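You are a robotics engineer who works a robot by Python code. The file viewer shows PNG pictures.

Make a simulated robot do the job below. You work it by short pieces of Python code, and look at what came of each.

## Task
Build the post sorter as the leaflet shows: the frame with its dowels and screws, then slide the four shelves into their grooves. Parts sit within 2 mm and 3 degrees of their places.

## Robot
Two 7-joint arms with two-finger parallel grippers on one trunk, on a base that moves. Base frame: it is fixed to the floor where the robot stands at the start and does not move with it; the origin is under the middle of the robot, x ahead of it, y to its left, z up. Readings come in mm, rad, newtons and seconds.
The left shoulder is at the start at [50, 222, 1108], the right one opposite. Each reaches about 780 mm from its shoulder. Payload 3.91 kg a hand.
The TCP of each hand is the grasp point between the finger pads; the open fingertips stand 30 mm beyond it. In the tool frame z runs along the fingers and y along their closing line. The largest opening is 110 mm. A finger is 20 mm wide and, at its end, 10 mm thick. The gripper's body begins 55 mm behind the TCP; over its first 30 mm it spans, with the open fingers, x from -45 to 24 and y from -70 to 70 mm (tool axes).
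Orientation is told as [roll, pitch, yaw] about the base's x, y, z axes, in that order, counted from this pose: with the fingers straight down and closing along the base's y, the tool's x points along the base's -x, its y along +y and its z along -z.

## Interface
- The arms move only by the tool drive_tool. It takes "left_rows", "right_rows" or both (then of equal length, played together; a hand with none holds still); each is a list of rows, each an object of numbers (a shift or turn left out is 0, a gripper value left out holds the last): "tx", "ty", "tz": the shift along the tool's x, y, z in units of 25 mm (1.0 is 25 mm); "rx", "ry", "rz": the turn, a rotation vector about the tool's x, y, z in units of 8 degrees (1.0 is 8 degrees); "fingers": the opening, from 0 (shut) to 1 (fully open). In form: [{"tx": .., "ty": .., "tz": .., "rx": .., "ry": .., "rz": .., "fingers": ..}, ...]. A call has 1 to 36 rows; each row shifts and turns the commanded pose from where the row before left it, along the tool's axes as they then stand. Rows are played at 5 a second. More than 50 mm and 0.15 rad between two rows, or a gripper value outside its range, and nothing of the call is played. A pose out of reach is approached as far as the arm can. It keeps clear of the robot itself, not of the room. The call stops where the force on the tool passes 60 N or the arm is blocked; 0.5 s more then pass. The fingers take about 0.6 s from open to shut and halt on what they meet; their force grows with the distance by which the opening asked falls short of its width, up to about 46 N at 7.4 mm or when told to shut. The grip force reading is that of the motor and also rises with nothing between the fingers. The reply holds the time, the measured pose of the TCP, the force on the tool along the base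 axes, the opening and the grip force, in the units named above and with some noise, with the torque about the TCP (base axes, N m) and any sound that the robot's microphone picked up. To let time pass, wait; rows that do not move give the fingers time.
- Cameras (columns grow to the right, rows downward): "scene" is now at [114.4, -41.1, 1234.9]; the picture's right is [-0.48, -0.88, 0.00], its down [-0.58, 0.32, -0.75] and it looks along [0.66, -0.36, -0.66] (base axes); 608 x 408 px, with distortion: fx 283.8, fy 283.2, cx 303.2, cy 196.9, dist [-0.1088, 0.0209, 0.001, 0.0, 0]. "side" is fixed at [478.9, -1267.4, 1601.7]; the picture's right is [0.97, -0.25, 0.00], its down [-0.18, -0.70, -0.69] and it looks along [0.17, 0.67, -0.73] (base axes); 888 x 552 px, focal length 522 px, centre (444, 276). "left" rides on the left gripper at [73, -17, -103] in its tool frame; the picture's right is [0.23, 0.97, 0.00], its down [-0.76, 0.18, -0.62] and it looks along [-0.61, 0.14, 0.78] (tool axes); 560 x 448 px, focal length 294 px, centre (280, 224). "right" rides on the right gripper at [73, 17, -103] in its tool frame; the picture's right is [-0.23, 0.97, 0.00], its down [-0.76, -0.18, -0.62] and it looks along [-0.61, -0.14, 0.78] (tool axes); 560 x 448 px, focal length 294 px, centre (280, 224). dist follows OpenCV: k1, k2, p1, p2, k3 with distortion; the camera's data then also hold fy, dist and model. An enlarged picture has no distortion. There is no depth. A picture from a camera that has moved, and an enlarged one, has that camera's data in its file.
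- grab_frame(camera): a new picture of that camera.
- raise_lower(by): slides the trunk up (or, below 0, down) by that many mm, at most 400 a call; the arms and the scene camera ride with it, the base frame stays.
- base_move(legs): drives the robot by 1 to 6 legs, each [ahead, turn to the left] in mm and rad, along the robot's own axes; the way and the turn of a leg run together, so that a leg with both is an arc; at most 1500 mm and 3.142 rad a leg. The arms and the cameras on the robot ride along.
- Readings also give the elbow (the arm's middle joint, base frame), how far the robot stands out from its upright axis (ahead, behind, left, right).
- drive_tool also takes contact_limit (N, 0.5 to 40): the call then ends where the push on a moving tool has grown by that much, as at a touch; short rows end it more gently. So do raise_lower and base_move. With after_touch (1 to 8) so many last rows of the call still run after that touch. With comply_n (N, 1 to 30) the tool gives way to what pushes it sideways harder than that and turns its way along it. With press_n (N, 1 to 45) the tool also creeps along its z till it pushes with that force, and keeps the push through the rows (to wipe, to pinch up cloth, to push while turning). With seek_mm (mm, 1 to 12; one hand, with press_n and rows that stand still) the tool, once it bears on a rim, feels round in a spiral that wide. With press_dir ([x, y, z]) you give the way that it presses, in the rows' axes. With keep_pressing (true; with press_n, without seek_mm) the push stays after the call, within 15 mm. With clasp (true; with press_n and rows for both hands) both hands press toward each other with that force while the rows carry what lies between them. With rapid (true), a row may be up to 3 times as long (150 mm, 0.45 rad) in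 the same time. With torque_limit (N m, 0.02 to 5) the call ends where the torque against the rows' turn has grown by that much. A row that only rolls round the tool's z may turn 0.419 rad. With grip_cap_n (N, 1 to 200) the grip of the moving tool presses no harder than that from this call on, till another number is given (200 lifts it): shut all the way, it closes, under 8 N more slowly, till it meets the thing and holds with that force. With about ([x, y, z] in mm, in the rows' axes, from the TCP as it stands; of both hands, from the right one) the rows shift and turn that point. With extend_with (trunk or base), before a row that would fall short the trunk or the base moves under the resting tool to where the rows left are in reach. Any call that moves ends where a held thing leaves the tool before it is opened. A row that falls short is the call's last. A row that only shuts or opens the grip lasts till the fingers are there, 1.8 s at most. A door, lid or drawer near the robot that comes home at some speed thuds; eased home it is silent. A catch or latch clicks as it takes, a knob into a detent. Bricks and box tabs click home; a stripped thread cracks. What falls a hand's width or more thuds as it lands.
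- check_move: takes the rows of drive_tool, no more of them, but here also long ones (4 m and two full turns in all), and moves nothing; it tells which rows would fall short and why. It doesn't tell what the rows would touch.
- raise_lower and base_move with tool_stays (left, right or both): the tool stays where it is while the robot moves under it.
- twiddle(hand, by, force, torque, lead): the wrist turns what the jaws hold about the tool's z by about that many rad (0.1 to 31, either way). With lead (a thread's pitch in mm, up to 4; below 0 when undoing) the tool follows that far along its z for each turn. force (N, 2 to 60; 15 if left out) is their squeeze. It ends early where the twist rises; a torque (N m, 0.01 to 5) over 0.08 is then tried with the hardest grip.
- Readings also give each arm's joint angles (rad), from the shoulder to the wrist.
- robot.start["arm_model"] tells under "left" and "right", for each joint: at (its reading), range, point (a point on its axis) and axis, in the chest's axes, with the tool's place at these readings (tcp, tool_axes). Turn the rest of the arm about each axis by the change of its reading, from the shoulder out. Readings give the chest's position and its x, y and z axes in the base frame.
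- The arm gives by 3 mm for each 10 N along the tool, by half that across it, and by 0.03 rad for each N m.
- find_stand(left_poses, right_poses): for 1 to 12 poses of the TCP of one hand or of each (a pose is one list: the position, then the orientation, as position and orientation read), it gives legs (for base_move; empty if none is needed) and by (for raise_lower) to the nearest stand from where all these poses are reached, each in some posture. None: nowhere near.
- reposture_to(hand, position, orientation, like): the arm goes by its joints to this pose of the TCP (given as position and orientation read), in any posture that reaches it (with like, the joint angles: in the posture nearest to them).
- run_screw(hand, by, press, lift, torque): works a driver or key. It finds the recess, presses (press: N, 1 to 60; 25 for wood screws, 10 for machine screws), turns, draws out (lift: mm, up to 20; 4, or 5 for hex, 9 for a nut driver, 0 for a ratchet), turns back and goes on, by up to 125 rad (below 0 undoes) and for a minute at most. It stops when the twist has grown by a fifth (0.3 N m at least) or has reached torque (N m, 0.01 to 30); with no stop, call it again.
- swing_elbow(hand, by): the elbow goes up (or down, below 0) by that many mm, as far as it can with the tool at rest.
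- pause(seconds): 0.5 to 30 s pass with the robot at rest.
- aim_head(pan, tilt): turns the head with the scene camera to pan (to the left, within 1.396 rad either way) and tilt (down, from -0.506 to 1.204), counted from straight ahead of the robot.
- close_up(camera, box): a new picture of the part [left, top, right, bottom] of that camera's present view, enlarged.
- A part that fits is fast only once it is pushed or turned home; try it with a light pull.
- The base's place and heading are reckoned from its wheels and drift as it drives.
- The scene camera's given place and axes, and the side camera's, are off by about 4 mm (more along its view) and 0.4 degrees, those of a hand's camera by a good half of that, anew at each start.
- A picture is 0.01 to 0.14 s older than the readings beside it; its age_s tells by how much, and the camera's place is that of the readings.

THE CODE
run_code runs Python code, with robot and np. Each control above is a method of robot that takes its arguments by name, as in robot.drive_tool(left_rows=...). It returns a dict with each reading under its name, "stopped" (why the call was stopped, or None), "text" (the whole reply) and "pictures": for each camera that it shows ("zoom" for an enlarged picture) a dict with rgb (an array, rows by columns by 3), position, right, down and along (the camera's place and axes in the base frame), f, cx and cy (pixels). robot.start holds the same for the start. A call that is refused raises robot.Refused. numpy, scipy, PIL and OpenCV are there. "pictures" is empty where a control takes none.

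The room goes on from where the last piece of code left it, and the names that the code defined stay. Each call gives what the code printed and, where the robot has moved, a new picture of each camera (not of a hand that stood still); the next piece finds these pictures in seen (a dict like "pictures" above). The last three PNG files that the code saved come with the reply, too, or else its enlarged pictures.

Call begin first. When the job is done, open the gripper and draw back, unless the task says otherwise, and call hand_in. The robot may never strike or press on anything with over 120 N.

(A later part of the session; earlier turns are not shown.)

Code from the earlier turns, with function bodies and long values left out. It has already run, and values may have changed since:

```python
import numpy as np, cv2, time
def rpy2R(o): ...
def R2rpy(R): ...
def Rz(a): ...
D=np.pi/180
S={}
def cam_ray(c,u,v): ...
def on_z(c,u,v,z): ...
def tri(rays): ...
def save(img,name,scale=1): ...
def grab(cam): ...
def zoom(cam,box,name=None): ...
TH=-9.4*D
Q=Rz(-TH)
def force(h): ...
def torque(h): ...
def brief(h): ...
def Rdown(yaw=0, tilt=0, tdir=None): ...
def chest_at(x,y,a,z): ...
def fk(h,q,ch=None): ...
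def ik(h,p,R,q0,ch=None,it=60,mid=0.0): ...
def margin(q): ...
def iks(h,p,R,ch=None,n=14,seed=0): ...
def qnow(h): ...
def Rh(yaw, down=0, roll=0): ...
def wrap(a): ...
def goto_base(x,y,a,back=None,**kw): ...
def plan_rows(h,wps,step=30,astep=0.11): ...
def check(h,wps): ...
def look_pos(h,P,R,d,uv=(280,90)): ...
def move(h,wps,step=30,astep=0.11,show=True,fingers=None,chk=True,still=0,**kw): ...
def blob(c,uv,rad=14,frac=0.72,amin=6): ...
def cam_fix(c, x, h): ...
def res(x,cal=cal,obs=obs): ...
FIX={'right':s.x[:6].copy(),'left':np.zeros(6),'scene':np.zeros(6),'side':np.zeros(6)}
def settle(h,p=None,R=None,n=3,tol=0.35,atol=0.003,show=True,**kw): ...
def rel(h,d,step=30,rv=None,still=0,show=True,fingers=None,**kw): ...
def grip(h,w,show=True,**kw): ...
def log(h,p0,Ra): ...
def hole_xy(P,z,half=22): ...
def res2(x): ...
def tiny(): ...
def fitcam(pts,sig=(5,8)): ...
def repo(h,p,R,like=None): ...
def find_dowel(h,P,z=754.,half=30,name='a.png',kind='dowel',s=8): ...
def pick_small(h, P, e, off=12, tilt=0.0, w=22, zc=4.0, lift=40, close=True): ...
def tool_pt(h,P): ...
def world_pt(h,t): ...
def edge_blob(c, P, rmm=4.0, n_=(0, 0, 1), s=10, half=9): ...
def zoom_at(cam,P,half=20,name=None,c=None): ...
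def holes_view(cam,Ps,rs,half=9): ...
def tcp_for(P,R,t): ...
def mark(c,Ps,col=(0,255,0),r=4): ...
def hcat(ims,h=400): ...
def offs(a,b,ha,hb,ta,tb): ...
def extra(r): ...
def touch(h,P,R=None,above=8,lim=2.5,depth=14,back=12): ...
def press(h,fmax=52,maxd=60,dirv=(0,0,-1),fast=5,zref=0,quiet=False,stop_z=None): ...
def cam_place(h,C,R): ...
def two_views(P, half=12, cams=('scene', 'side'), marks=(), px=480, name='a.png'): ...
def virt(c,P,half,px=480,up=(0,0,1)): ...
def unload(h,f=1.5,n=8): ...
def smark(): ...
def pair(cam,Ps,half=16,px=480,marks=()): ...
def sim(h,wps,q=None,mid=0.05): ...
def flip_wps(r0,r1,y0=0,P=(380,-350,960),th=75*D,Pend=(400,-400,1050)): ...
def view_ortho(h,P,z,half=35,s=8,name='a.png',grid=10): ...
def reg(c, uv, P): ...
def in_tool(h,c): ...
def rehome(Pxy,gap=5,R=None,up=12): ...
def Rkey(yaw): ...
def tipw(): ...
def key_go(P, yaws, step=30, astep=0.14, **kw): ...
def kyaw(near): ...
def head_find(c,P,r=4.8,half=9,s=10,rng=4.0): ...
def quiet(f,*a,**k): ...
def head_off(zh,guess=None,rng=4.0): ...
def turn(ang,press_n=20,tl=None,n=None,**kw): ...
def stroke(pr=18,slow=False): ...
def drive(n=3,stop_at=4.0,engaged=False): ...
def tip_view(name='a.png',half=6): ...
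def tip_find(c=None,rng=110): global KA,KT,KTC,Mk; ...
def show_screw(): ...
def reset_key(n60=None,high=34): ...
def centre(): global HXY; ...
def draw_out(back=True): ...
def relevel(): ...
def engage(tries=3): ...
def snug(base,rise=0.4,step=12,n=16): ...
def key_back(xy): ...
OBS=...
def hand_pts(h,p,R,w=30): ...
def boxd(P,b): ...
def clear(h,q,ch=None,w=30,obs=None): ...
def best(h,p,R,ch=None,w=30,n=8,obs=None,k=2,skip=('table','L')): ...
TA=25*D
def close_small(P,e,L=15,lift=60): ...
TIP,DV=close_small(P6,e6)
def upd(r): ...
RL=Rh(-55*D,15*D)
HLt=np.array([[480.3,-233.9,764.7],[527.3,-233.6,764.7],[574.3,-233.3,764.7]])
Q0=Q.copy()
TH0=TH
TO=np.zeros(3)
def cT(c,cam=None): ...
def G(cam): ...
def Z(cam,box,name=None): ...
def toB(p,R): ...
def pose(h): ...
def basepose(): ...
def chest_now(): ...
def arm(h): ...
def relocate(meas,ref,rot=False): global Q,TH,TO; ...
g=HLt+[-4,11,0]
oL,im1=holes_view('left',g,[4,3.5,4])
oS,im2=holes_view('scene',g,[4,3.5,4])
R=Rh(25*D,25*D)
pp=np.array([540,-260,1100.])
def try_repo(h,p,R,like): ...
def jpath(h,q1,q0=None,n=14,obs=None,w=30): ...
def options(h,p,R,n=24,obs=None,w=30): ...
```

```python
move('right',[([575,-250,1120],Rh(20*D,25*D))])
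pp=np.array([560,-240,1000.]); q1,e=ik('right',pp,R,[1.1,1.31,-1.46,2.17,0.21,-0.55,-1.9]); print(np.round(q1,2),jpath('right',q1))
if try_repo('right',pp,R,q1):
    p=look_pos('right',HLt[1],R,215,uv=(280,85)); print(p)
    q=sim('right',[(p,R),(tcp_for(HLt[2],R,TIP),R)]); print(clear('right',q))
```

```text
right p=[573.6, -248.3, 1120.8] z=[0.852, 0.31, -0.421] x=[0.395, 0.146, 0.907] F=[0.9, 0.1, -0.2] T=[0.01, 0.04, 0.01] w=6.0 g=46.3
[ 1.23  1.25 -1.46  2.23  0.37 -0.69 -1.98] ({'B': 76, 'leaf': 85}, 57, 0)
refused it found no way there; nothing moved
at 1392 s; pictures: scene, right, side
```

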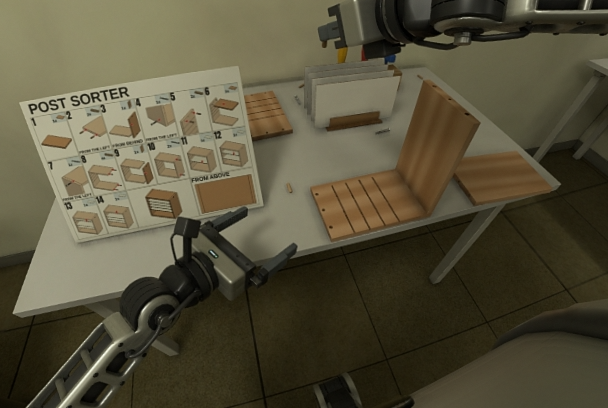

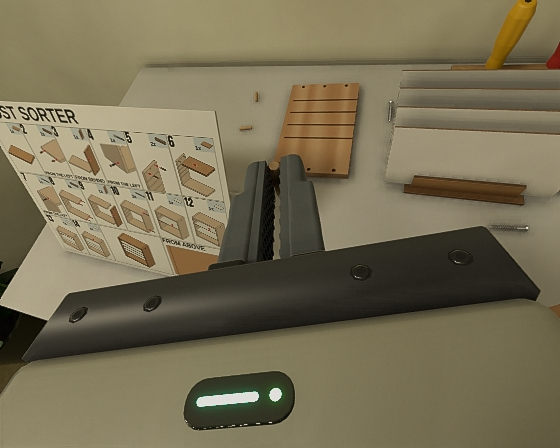

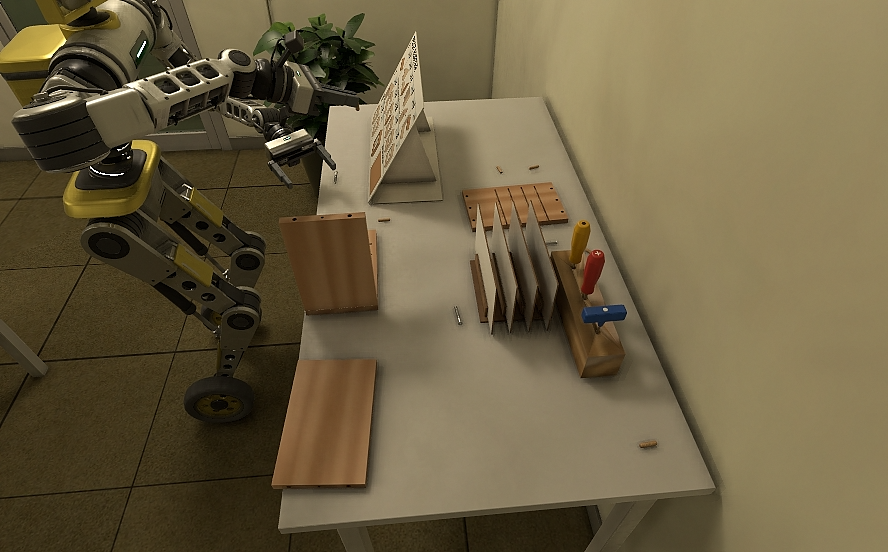

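```python
arm('right')
r=upd(robot.swing_elbow(hand='right',by=-200)); print(extra(r)); arm('right'); print(brief('right'))
p=look_pos('right',HLt[1],R,215,uv=(280,85)); print(p)
print(check('right',[(p,R),(tcp_for(HLt[2],R,TIP),R)])['text'])
```

```text
right q [-0.78  2.    0.87  2.21 -2.36  0.7   1.26] elbow [ 248. -541. 1236.]
['right hand out of reach, approached as far as the arm can: row 1']
right q [-1.09  1.93  1.25  2.21 -2.31  0.81  1.11] elbow [ 254. -548. 1197.]
right p=[573.5, -248.9, 1120.8] z=[0.853, 0.309, -0.421] x=[0.396, 0.145, 0.907] F=[0.1, 0.0, -0.6] T=[-0.01, -0.0, 0.02] w=6.0 g=46.3
[ 427.07 -272.93  787.95]
right hand would fall short: row 1, 2, 3, 4 (row 1: joint 1, 5 at its end (1 is at the shoulder); short by 7.0 mm and 0.0 rad; another posture of the arm reaches the last pose; with extend_with the robot looks for a place from which the rows are in reach)
at 1394 s; pictures: scene, side
```

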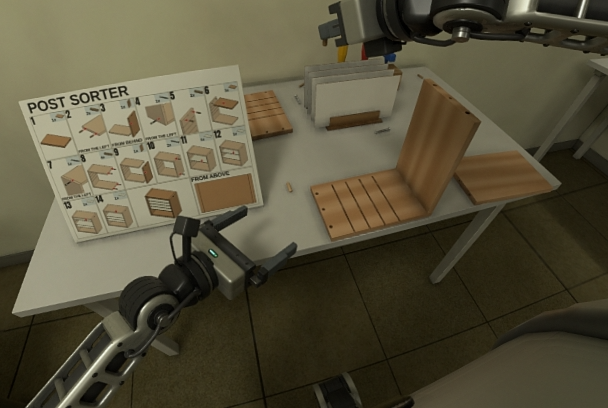

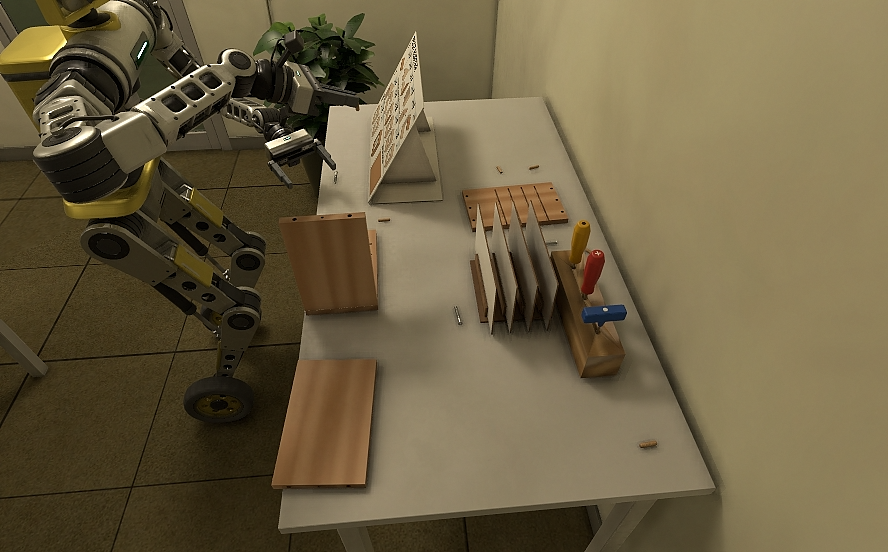

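```python
pp,Rp_=pose('right')
done=False
for like in ([0.76,1.22,-0.52,2.32,-2.24,1.0,0.68],[1.22,1.35,-1.05,2.32,-2.26,0.85,0.83],[0.0,1.3,0.2,2.3,-2.3,1.0,0.7]):
    for dz in (0,-60):
        q1,e=ik('right',pp+[0,0,dz],Rp_,like); print(np.round(q1,2),round(e,1),jpath('right',q1))
        if try_repo('right',pp+[0,0,dz],Rp_,q1): done=True; break
    if done: break
arm('right')
```

```text
[ 0.92  1.02 -0.58  2.22 -2.33  1.2   0.69] 0.0 ({'B': 74}, 172, -22)
refused it found no way there; nothing moved
[ 0.74  1.06 -0.61  2.24 -2.49  1.05  0.75] 0.3 ({'B': 37, 'leaf': 99}, 163, -7)
right p=[573.0, -247.9, 1061.1] z=[0.853, 0.308, -0.422] x=[0.395, 0.149, 0.907] F=[0.2, 0.0, 0.1] T=[-0.0, 0.02, 0.0] w=6.0 g=45.9 [ 0.78  1.08 -0.67  2.24 -2.5   1.03  0.78]
right q [ 0.78  1.08 -0.67  2.24 -2.5   1.03  0.78] elbow [ 260. -532. 1049.]
at 1398 s; pictures: scene, right, side
```

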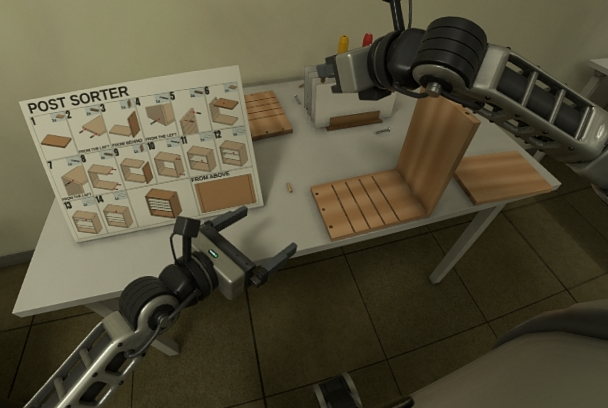

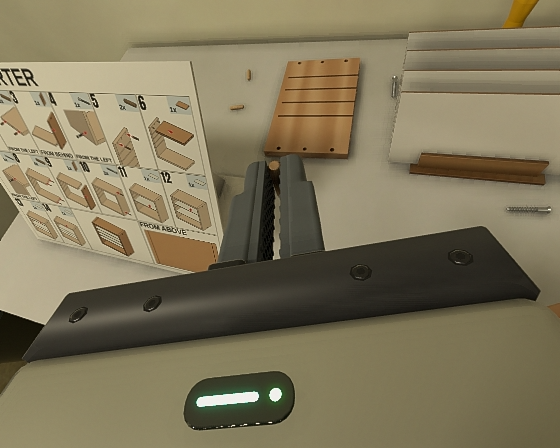

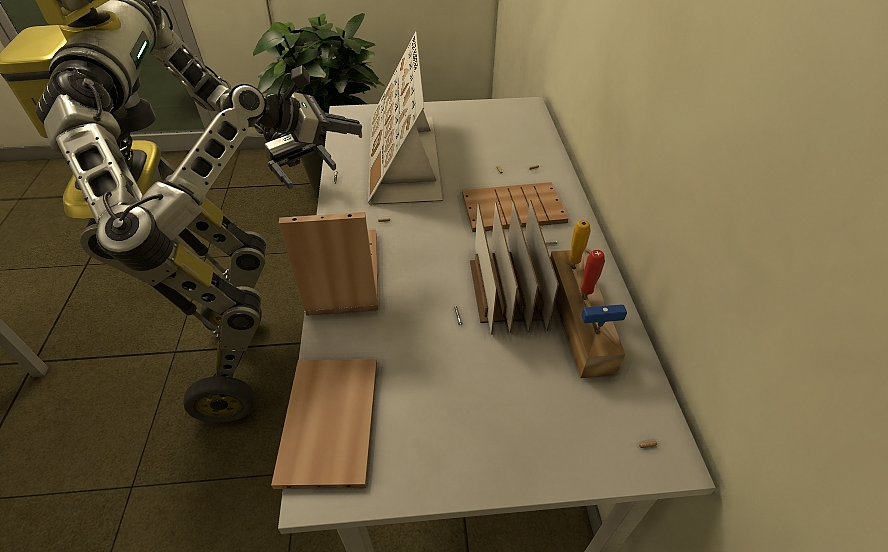

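```python
RI=Rh(25*D,25*D)
p=look_pos('right',HLt[2],RI,200,uv=(280,125)); print(p)
wps=[([520,-255,950],RI),(p,RI)]
print(check('right',wps+[(tcp_for(HLt[2],RI,TIP),RI)])['text']); q=sim('right',wps); print(clear('right',q))
move('right',wps); arm('right'); print(clear('right',qnow('right')))
oR,im=holes_view('right',HLt[[2]],[4]); save(im,'a.png')
```

```text
[ 500.41 -265.06  795.68]
every row is in reach
[ 520 -255  950] [-0.05  0.63 -0.05  2.31 -2.58  0.96  0.16] 0.0 elbow [ 141. -460.  903.]
[ 500. -265.  796.] [-0.31  0.2   0.1   1.98 -2.36  0.66 -0.61] 0.0 elbow [  57. -355.  861.]
{'table': 24, 'B': 82, 'L': 9, 'rack': 287, 'leaf': 128, 'wall': 611, 'block': 458, 'key': 546, 'drv': 477}
right p=[500.8, -264.6, 799.5] z=[0.824, 0.384, -0.417] x=[0.38, 0.172, 0.909] F=[-1.2, -0.8, 5.0] T=[-0.01, -0.1, -0.03] w=6.0 g=45.9
right q [-0.28  0.65 -0.23  2.   -2.77  0.39  0.18] elbow [  89. -465.  909.]
{'table': 27, 'B': 82, 'L': 12, 'rack': 288, 'leaf': 128, 'wall': 612, 'block': 459, 'key': 547, 'drv': 478}
   right [ 579.3 -232.   764.7] 3.8 0.05
at 1400 s; pictures: scene, right, side, a.png
```

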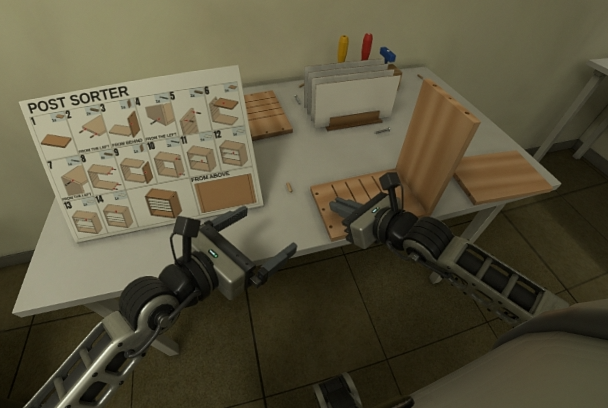

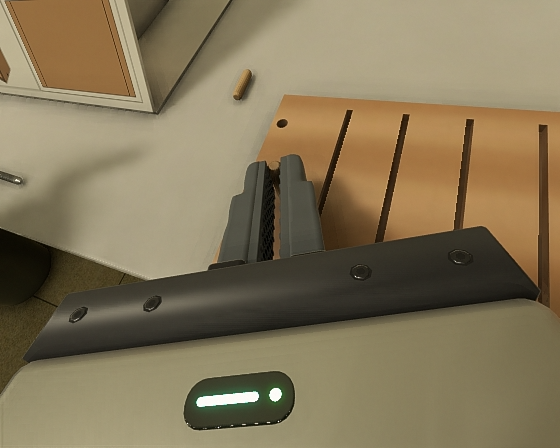

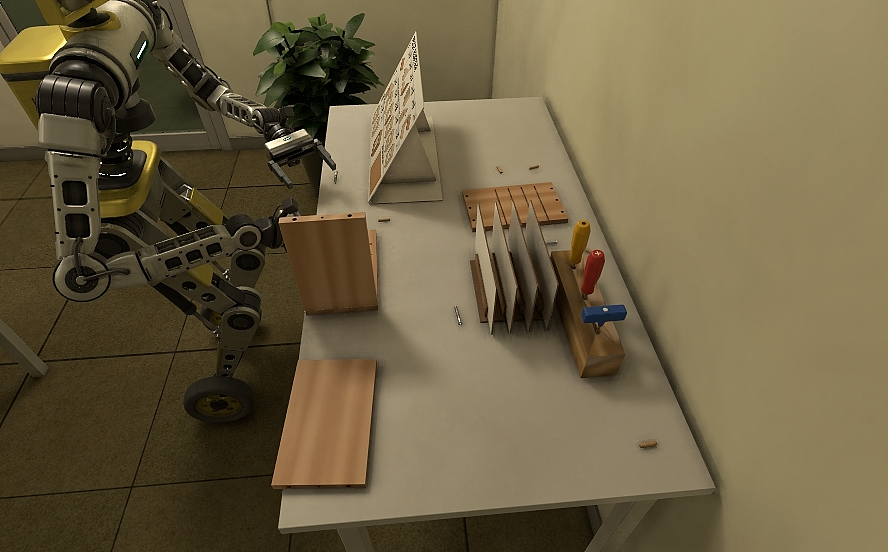

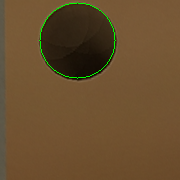

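```python
print(world_pt('right',TIP))
rel('right',[0,0,25],step=8)
ZL=767.8
oR2,im=holes_view('right',[[576,-233,ZL]],[4]); Hh=oR2[0][2]
settle('right',tcp_for(Hh+[0,0,12],RI,TIP),RI,n=2,tol=1,atol=0.006)
settle('right',tcp_for(Hh+[0,0,4],RI,TIP),RI,n=3,tol=0.6,atol=0.006)
print(world_pt('right',TIP),force('right'))
vs=two_views(Hh+[0,0,6],half=20,cams=('scene','left'))
```

```text
[ 525.55 -252.94  767.68]
right p=[501.3, -264.8, 821.5] z=[0.822, 0.385, -0.42] x=[0.383, 0.173, 0.907] F=[0.1, 0.4, -0.1] T=[-0.01, -0.03, 0.0] w=6.0 g=46.4
   right [ 578.3 -231.4  767.8] 3.8 0.05
settled 1 err [ 0.14 -0.84  1.3 ] 0.0037
settled 2 err [-1.64  0.2  -0.8 ] 0.0028
[ 579.89 -231.66  772.54] [ 0.37 -0.45 -0.1 ]
at 1405 s; pictures: scene, right, side, a.png
```

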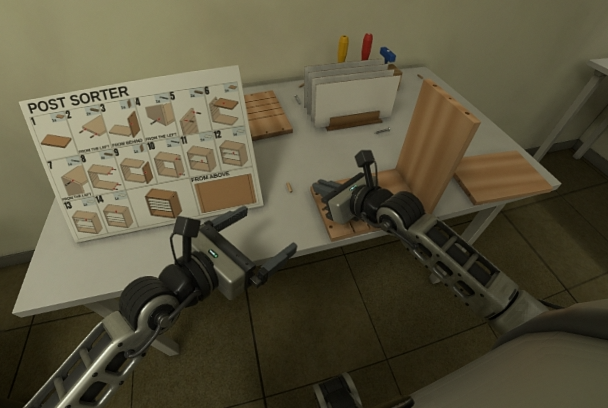

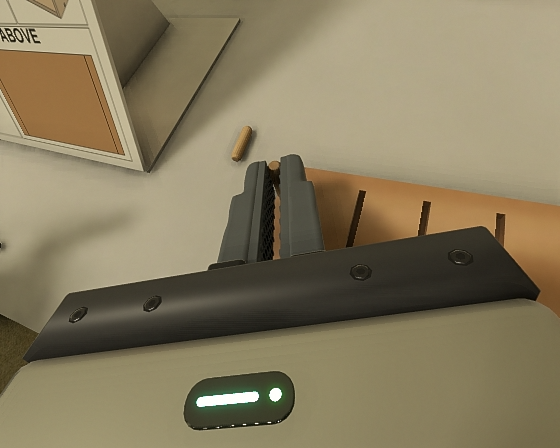

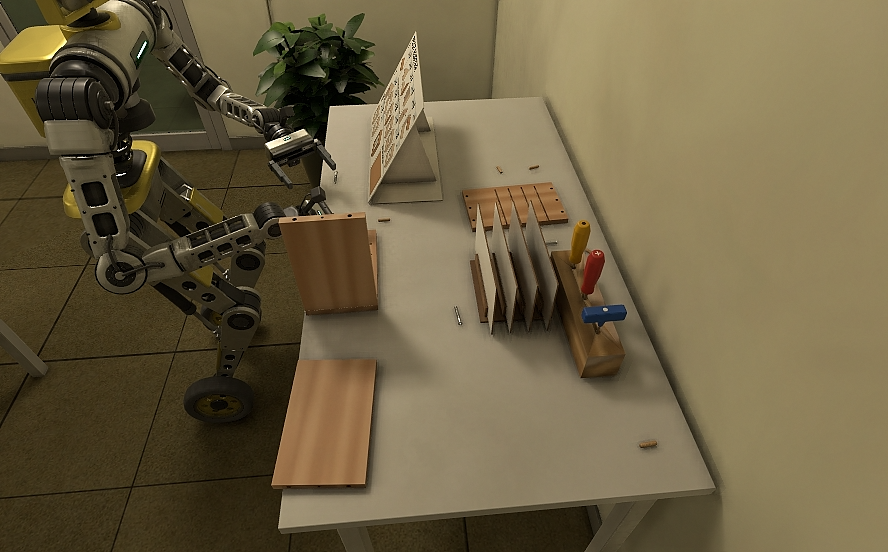

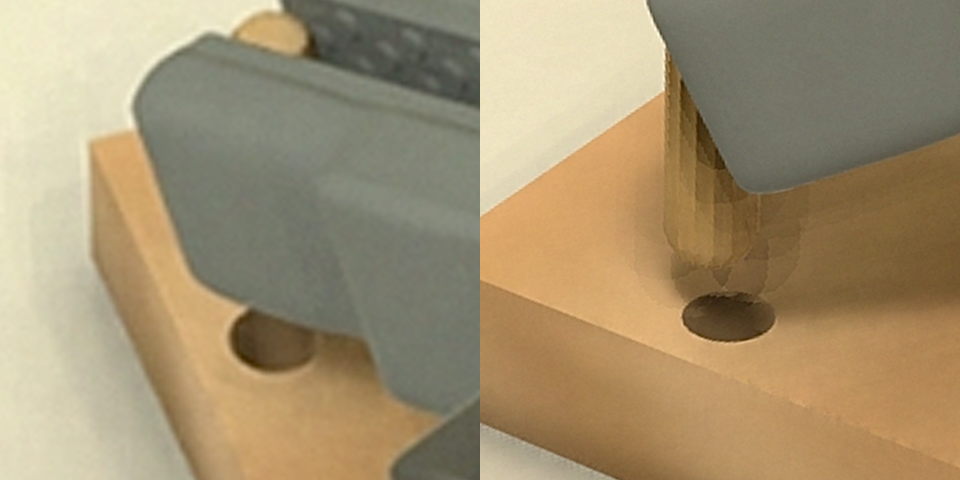

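```python
def lower_in(H,R,h='right',depth=7,lim=3,**kw):
    d=np.array(H)-world_pt(h,TIP); 
    r=rel(h,[d[0],d[1],d[2]+2],step=1.0,still=1,show=False); print('hover',np.round(world_pt(h,TIP)-H,2),np.round(force(h),1))
    d=np.array(H)-world_pt(h,TIP); k=np.clip(d[:2],-1.2,1.2)*0.7
    r=rel(h,[k[0],k[1],-depth],step=1.0,contact_limit=lim,show=False,**kw); print('in',np.round(world_pt(h,TIP)-H,2),np.round(force(h),1))
lower_in(Hh,RI)
press('right',12,maxd=8,fast=2,zref=pose('right')[0][2]-world_pt('right',TIP)[2]+Hh[2])
print(np.round(world_pt('right',TIP)-Hh,2))
vs=two_views(Hh+[0,0,6],half=20,cams=('scene','left'))
```

```text
hover [ 0.35 -0.07  1.34] [-0.4 -0.2  0.3]
STOP stopped in row 8 (right hand): the force on the tool changed by as much as was asked; the commanded pose now lies on the row's line, as far along as the tool got
in [-0.67  0.44 -2.72] [ 0.9 -0.9  1.4]
press [(-2.7, 2.7), (-5.2, 5.0), (-5.2, 7.1), (-5.1, 8.6), (-5.7, 10.2)] F [-2.6 -2.5 10.2]
[-0.85  0.73 -5.31]
at 1413 s; pictures: scene, right, side, a.png
```

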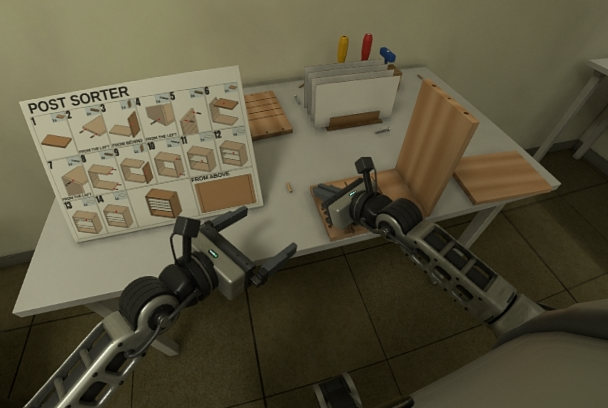

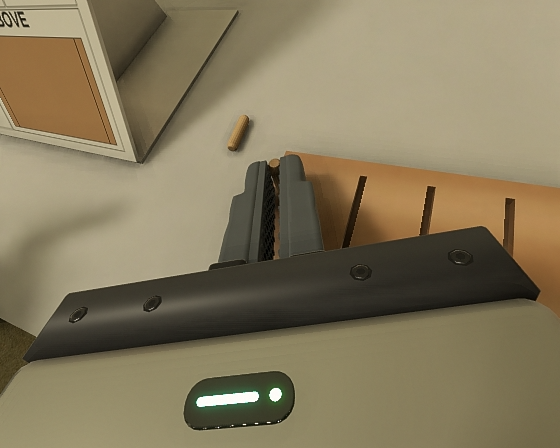

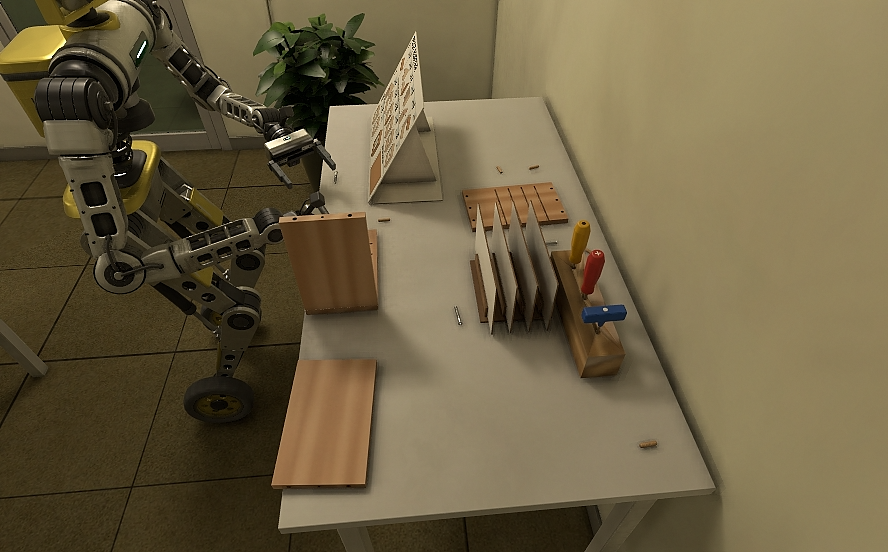

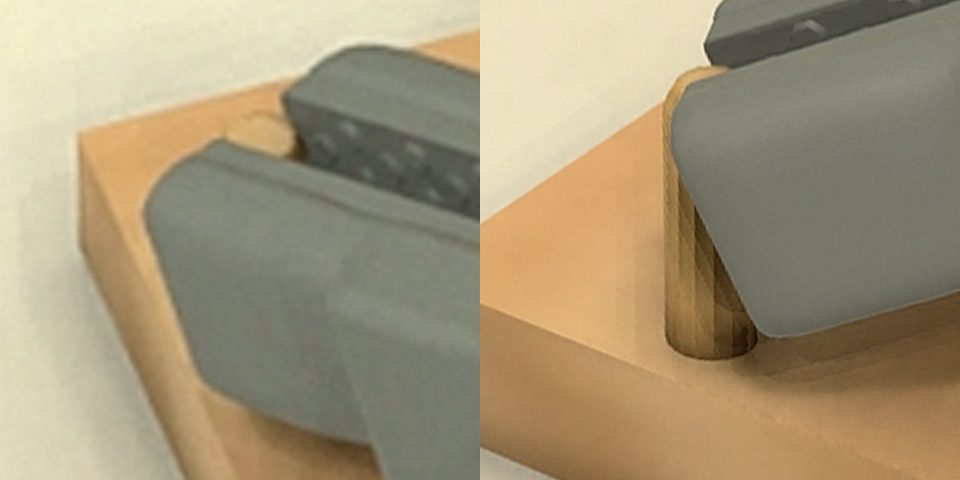

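```python
unload('right'); grip('right',30)
rel('right',[-25,-12,45],step=10)
move('left',[([380,0,900],RL)],show=False)
Rp=Rdown(0,25*D); pl=look_pos('right',[622,-182,754],Rp,215,uv=(280,110)); print(pl)
for sg in (1,-1):
    wps=[([540,-270,900],Rh(25*D,60*D)),([540,-260,900],Rdown(205*D)),([540,-250,900],Rdown((205+sg*(80 if sg>0 else 100))*D)),(pl,Rp)]
    print(sg,check('right',wps)['text']); q=sim('right',wps); print(clear('right',q))
```

```text
STOP stopped in row 3 (right hand): the held thing left the tool; the commanded pose is now the measured one
right p=[552.9, -243.7, 793.0] z=[0.821, 0.38, -0.426] x=[0.386, 0.18, 0.905] F=[-0.4, 0.5, -0.5] T=[0.03, -0.01, 0.01] w=30.1 g=0.1
right p=[526.4, -254.2, 838.6] z=[0.821, 0.38, -0.426] x=[0.386, 0.18, 0.905] F=[0.1, -0.4, 0.0] T=[-0.0, 0.03, 0.0] w=30.1 g=0.1
[ 587.34 -185.36  851.66]
1 every row is in reach
[ 540 -270  900] [ 0.45  0.78 -0.42  2.03 -2.33  1.49  0.29] 0.0 elbow [ 248. -481.  957.]
[ 540 -260  900] [ 1.17  0.79 -1.2   1.66 -1.84  1.67  0.45] 0.0 elbow [ 343. -469. 1065.]
[ 540 -250  900] [ 1.47  0.8  -1.62  1.66 -1.65  1.46 -0.89] 0.0 elbow [ 356. -470. 1123.]
[ 587. -185.  852.] [ 1.45  0.64 -1.8   1.69 -2.15  1.14 -1.82] 0.0 elbow [ 380. -430. 1109.]
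{'table': 70, 'B': 64, 'L': 57, 'rack': 227, 'leaf': -4, 'wall': 541, 'block': 415, 'key': 509, 'drv': 422}
-1 right hand would fall short: row 11, 12 (row 11: joint 5, 7 at its end (1 is at the shoulder); short by 4.0 mm and 0.07 rad; another posture of the arm reaches the last pose; with extend_with the robot looks for a place from which the rows are in reach)
[ 540 -270  900] [ 0.45  0.78 -0.42  2.03 -2.33  1.49  0.29] 0.0 elbow [ 248. -481.  957.]
[ 540 -260  900] [ 1.17  0.79 -1.2   1.66 -1.84  1.67  0.45] 0.0 elbow [ 343. -469. 1065.]
[ 540 -250  900] [ 1.48  0.8  -1.62  1.66 -1.65  1.46  2.25] 0.0 elbow [ 356. -470. 1123.]
[ 587. -185.  852.] [ 0.39 -0.07 -0.16  1.79 -2.86  1.7   3.  ] 243.0 elbow [ 250. -254.  878.]
{'table': 84, 'B': 183, 'L': 114, 'rack': 250, 'leaf': 7, 'wall': 541, 'block': 444, 'key': 559, 'drv': 453}
at 1419 s; pictures: scene, right, left, side
```

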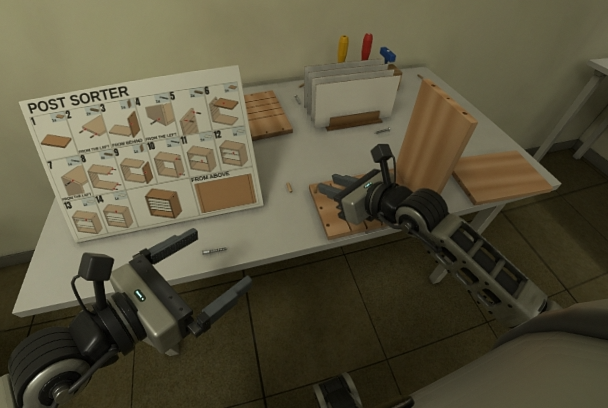

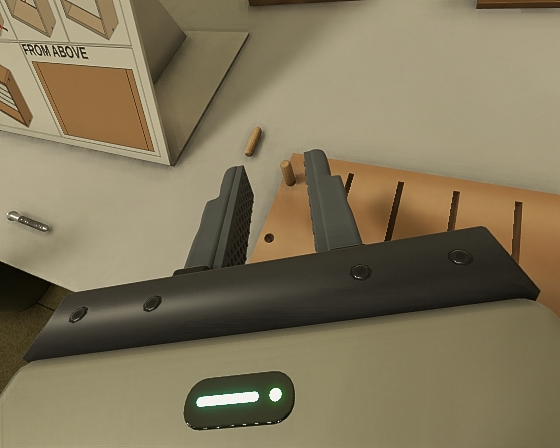

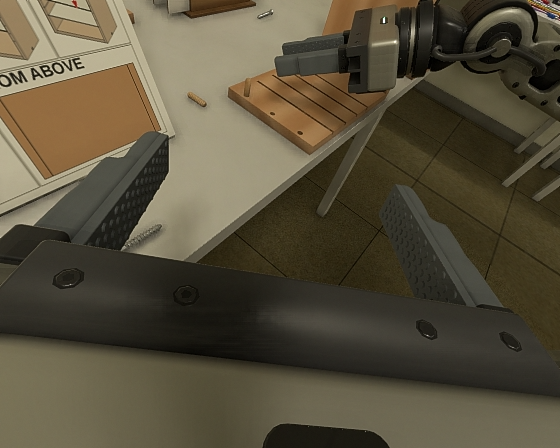

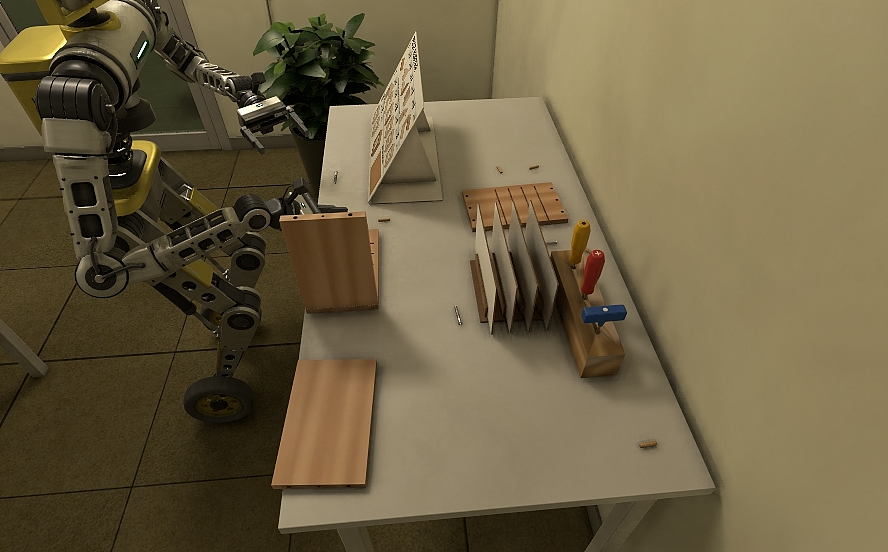

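```python
OBS.pop('leaf')
for i in range(8): OBS['lf%d'%i]=([584+i*19-2,-119,750+i*34.5],[775,312,750+(i+1)*34.5+1])
def cl(h,q=None,w=30,lim=70):
    c=clear(h,qnow(h) if q is None else q,w=w); lf=min(v for k,v in c.items() if k.startswith('lf'))
    c={k:v for k,v in c.items() if not k.startswith('lf')}; c['leaf']=lf
    return {k:v for k,v in c.items() if v<lim}
wps=[([530,-260,900],Rh(25*D,60*D)),([530,-250,910],Rdown(205*D)),([530,-240,910],Rdown(285*D)),([560,-200,880],Rdown(350*D,20*D))]
for w in wps+[(pl,Rp)]:
    move('right',[w],show=False,astep=0.14); print(qnow('right'),cl('right'))
grip('right',50)
P1,e1=find_dowel('right',[623,-182],z=756.5)
```

```text
[ 0.36  0.61 -0.28  2.07 -2.45  1.62  0.2 ] {}
[ 0.84  0.59 -0.67  1.71 -2.15  2.01  0.35] {'B': 41}
[ 1.1   0.73 -1.08  1.7  -1.9   1.77 -0.89] {'B': 40}
[ 1.18  0.7  -1.35  1.8  -2.22  1.5  -1.83] {'B': 45}
[ 1.15  0.65 -1.4   1.69 -2.3   1.33 -1.98] {'B': 39, 'L': 57, 'leaf': 43}
right p=[588.0, -185.4, 852.6] z=[0.415, 0.001, -0.91] x=[-0.91, 0.003, -0.415] F=[-1.1, 0.7, 0.3] T=[0.03, 0.0, -0.02] w=50.0 g=0.0
dowel [ 619.74 -176.57] dir -177.9 len 32.4 wid 7.5
at 1429 s; pictures: scene, right, side, a.png
```

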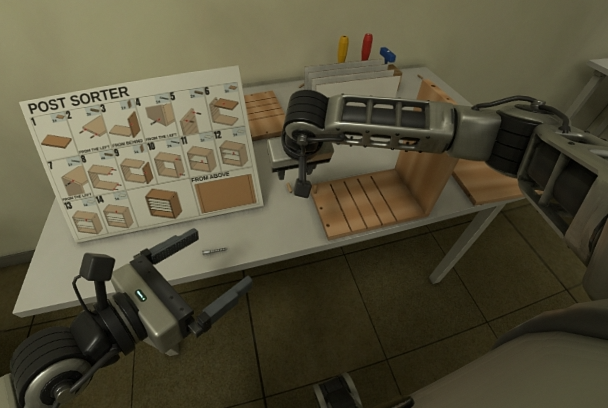

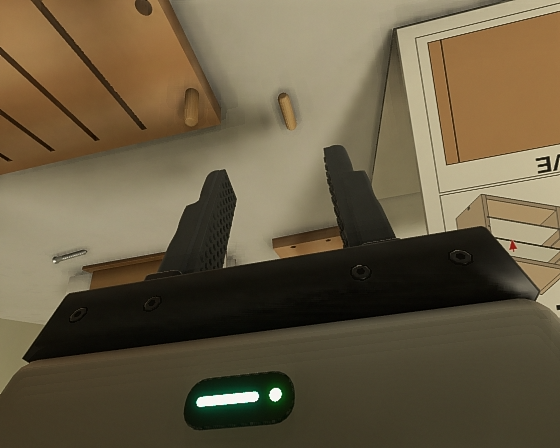

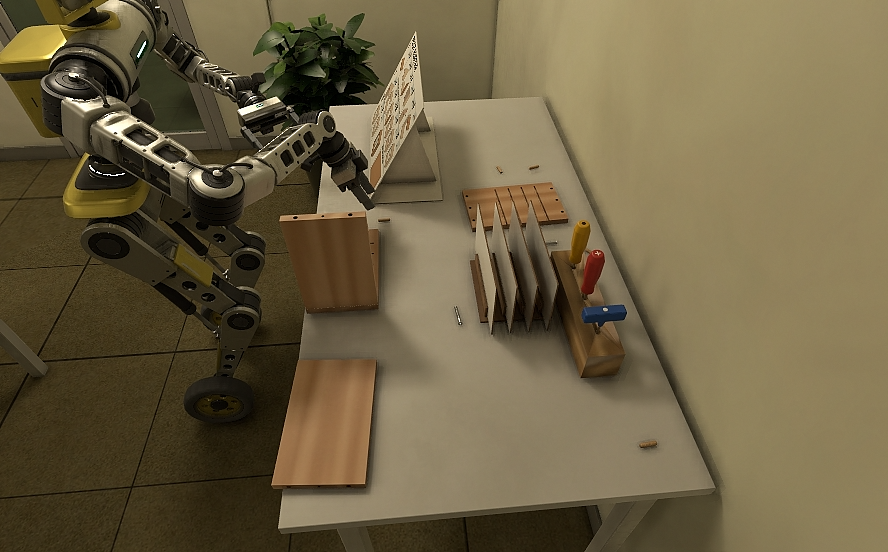

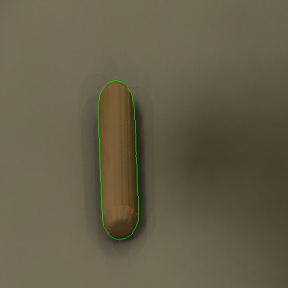

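```python
if e1[0]<0: e1=-e1
r=upd(robot.swing_elbow(hand='right',by=50)); arm('right')
R=Rdown(np.arctan2(e1[1],e1[0]),TA); tcp=np.array([P1[0],P1[1],752])-5*e1-30*R[:,2]+[0,0,10*np.sin(TA)]
q,err=ik('right',tcp,R,qnow('right')); print(err,cl('right',q,w=22))
c_=cl('right',q,w=22)
if c_.get('B',99)>20 and c_.get('leaf',99)>8:
    Rp=pick_small('right',P1,e1,off=5,tilt=TA); print(cl('right',w=22))
    zoom_at('right',P1,30,name='a.png')
```

```text
right q [ 1.36  0.65 -1.69  1.69 -2.19  1.19 -1.87] elbow [ 375. -433. 1091.]
0.1628716697688664 {'table': 2, 'B': 38, 'L': 27, 'leaf': 3}
at 1430 s; pictures: scene, side
```

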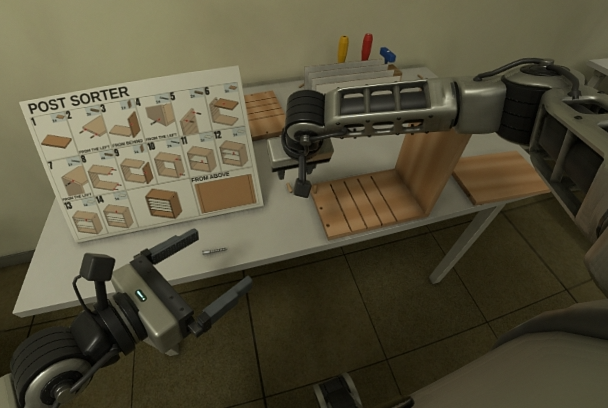

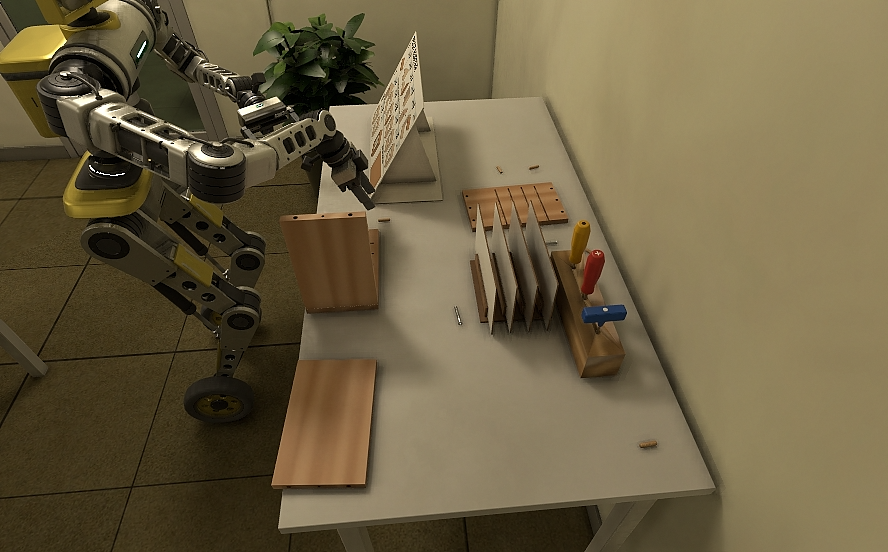

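```python
c=G('right'); A=on_z(c,393,28,752); print(A)
o,d=cam_ray(c,429,230); B_=o+d*(A[1]-o[1])/d[1]; print(B_, (B_[0]-A[0])/(B_[2]-A[2]))
cs=G('scene'); save(mark(cs,[A,B_,A+(B_-A)*2]),'a.png',2)
for t in ([-45,-70,-55],[-45,70,-55],[-45,70,-85],[24,70,-55]): print(t,np.round(tcp+R@np.array(t)))
```

```text
[ 584.97 -109.81  752.  ]
[ 638.12 -109.81  850.17] 0.541402302370737
[-45, -70, -55] [ 622. -247.  852.]
[-45, 70, -55] [ 617. -107.  852.]
[-45, 70, -85] [ 604. -107.  879.]
[24, 70, -55] [ 554. -109.  823.]
at 1430 s; pictures: a.png
```

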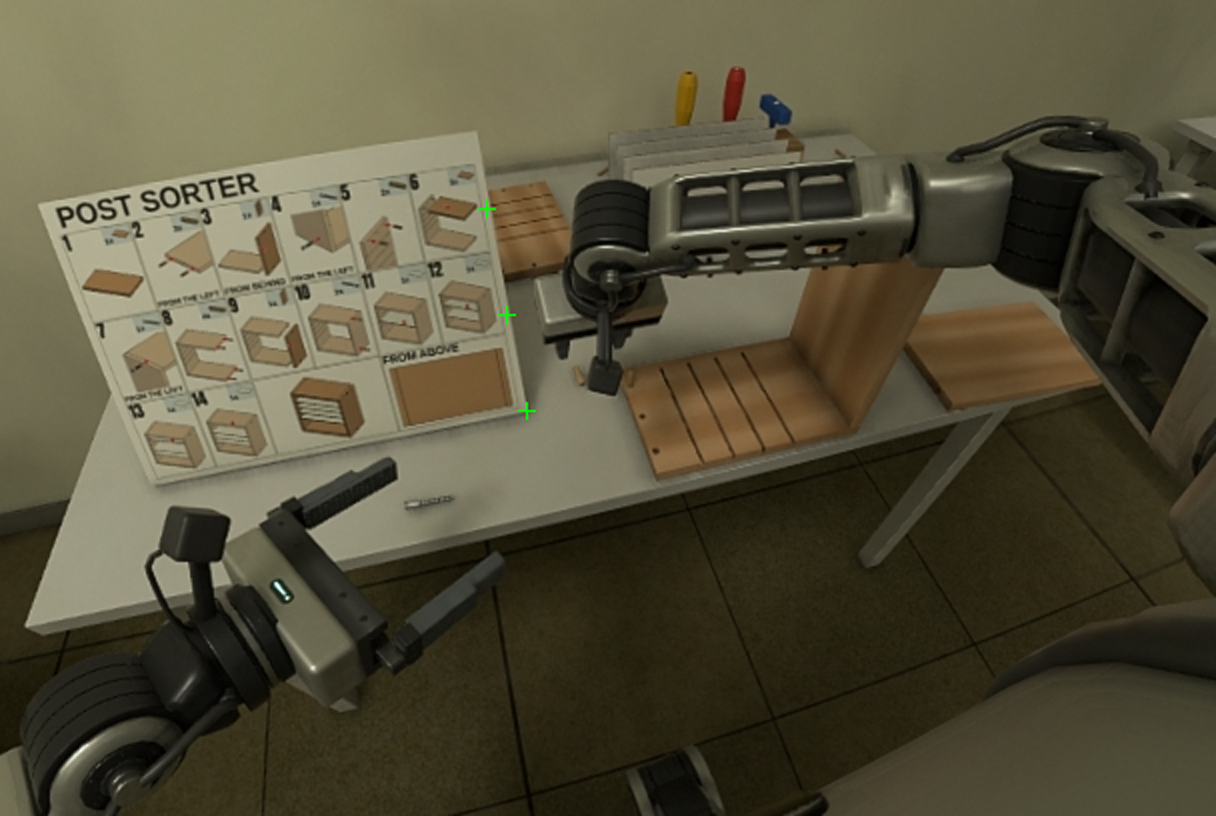

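```python
Rp=pick_small('right',P1,e1,off=5,tilt=TA); print(cl('right',w=22))
zoom_at('right',P1,30,name='c.png')
p_=pose('right')[0]; print('table z by touch',p_[2]-30*np.cos(TA)-10*np.sin(TA))
P1z=P1.copy(); P1z[2]=p_[2]-30*np.cos(TA)-10*np.sin(TA)+4
TIP,DV=close_small(P1z,e1,lift=50)
```

```text
settled 2 err [-0.36 -0.76 -0.38] 0.0049
STOP stopped in row 9 (right hand): the force on the tool changed by as much as was asked; the commanded pose now lies on the row's line, as far along as the tool got
right p=[601.1, -177.6, 780.9] z=[0.42, 0.013, -0.907] x=[-0.907, -0.038, -0.421] F=[-0.0, -0.5, 0.1] T=[0.04, -0.01, 0.01] w=22.1 g=0.1
{'table': 0, 'B': 37, 'L': 27, 'leaf': 4}
table z by touch 749.4845837714934
right p=[601.1, -178.7, 781.7] z=[0.418, 0.013, -0.908] x=[-0.907, -0.038, -0.419] F=[-0.3, -0.4, 0.1] T=[-0.02, 0.03, -0.04] w=5.7 g=45.7
right p=[600.7, -178.7, 833.0] z=[0.42, 0.013, -0.907] x=[-0.907, -0.038, -0.421] F=[0.6, -0.3, -0.8] T=[-0.02, -0.02, 0.02] w=5.7 g=46.6
centre [-5.4  0.  32.7] dir [-0.91  0.    0.42] tip [-19.   0.  39.]
at 1437 s; pictures: scene, right, side, c.png, a.png, b.png
```

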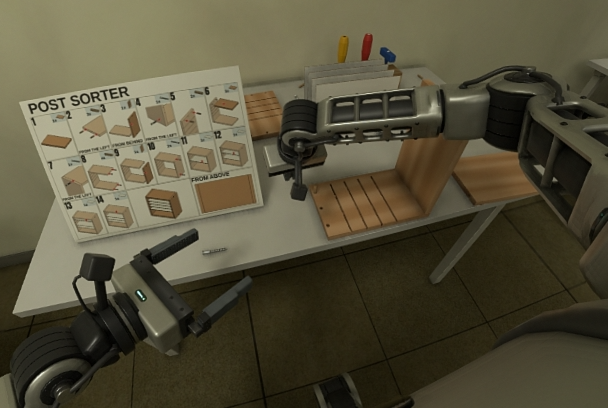

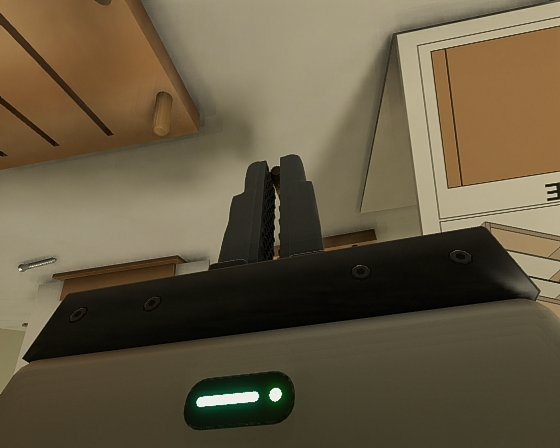

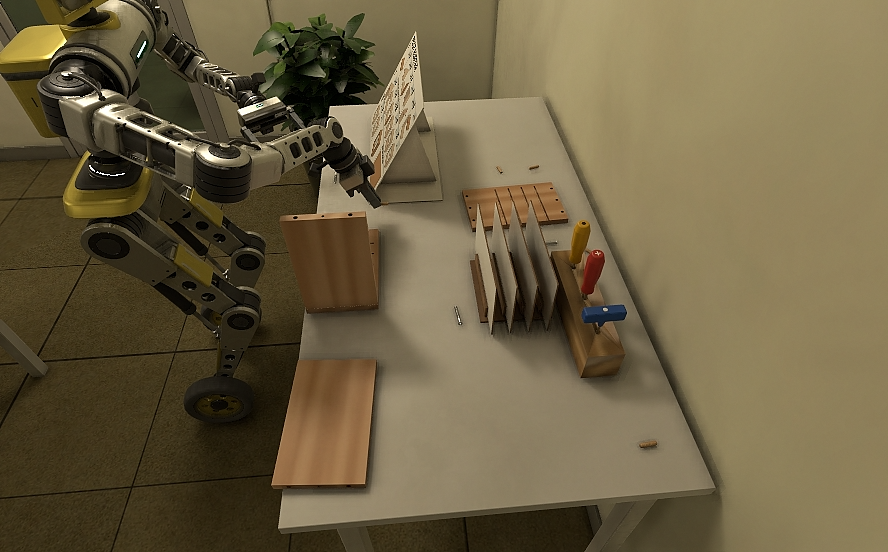

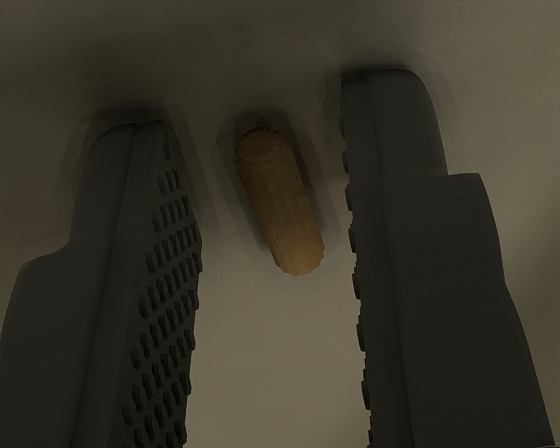

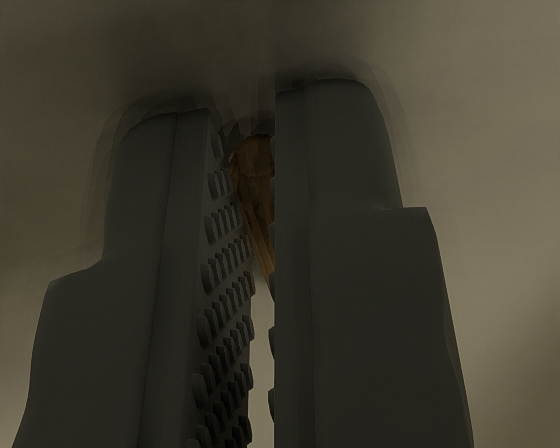

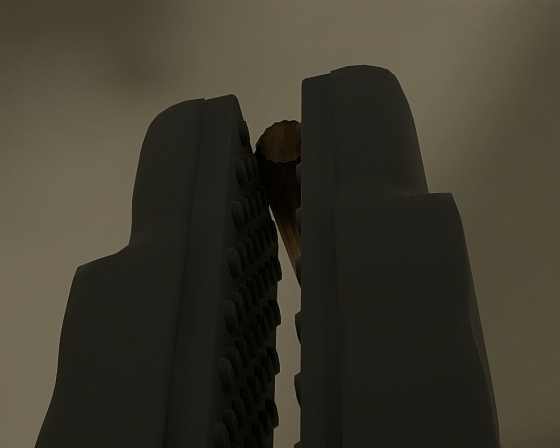

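```python
wps=[([560,-205,890],Rdown(350*D,20*D)),([530,-240,910],Rdown(285*D)),([530,-250,910],Rdown(205*D)),([510,-260,890],Rh(25*D,60*D)),(tcp_for([482,-232,800],RI,TIP),RI)]
print(check('right',wps)['text'])
for w in wps:
    move('right',[w],show=False,astep=0.14); print(qnow('right'),cl('right'))
move('left',[([400,-50,840],Rh(-62*D,10*D))])
tp=world_pt('right',TIP)
vs=two_views(tp+[0,0,10],half=25,cams=('scene','left'),marks=[tp,tp+[0,0,30]])
```

```text
every row is in reach
[ 1.42  0.72 -1.63  1.8  -2.07  1.37 -1.73] {'B': 68}
[ 1.36  0.79 -1.43  1.7  -1.72  1.58 -0.86] {'B': 61}
[ 1.31  0.82 -1.38  1.73 -1.75  1.6   0.53] {'B': 58}
[ 1.1   1.15 -1.36  2.13 -2.17  1.07  0.71] {'B': 67}
[-0.45  0.15  0.09  2.23 -2.5   0.72 -0.5 ] {'table': 62, 'L': 47}
left p=[398.5, -50.6, 839.2] z=[0.462, -0.87, -0.17] x=[0.078, -0.151, 0.985] F=[-0.2, -0.0, 1.3] T=[0.01, -0.02, 0.03] w=110.2 g=0.1
at 1449 s; pictures: scene, right, left, side, a.png
```

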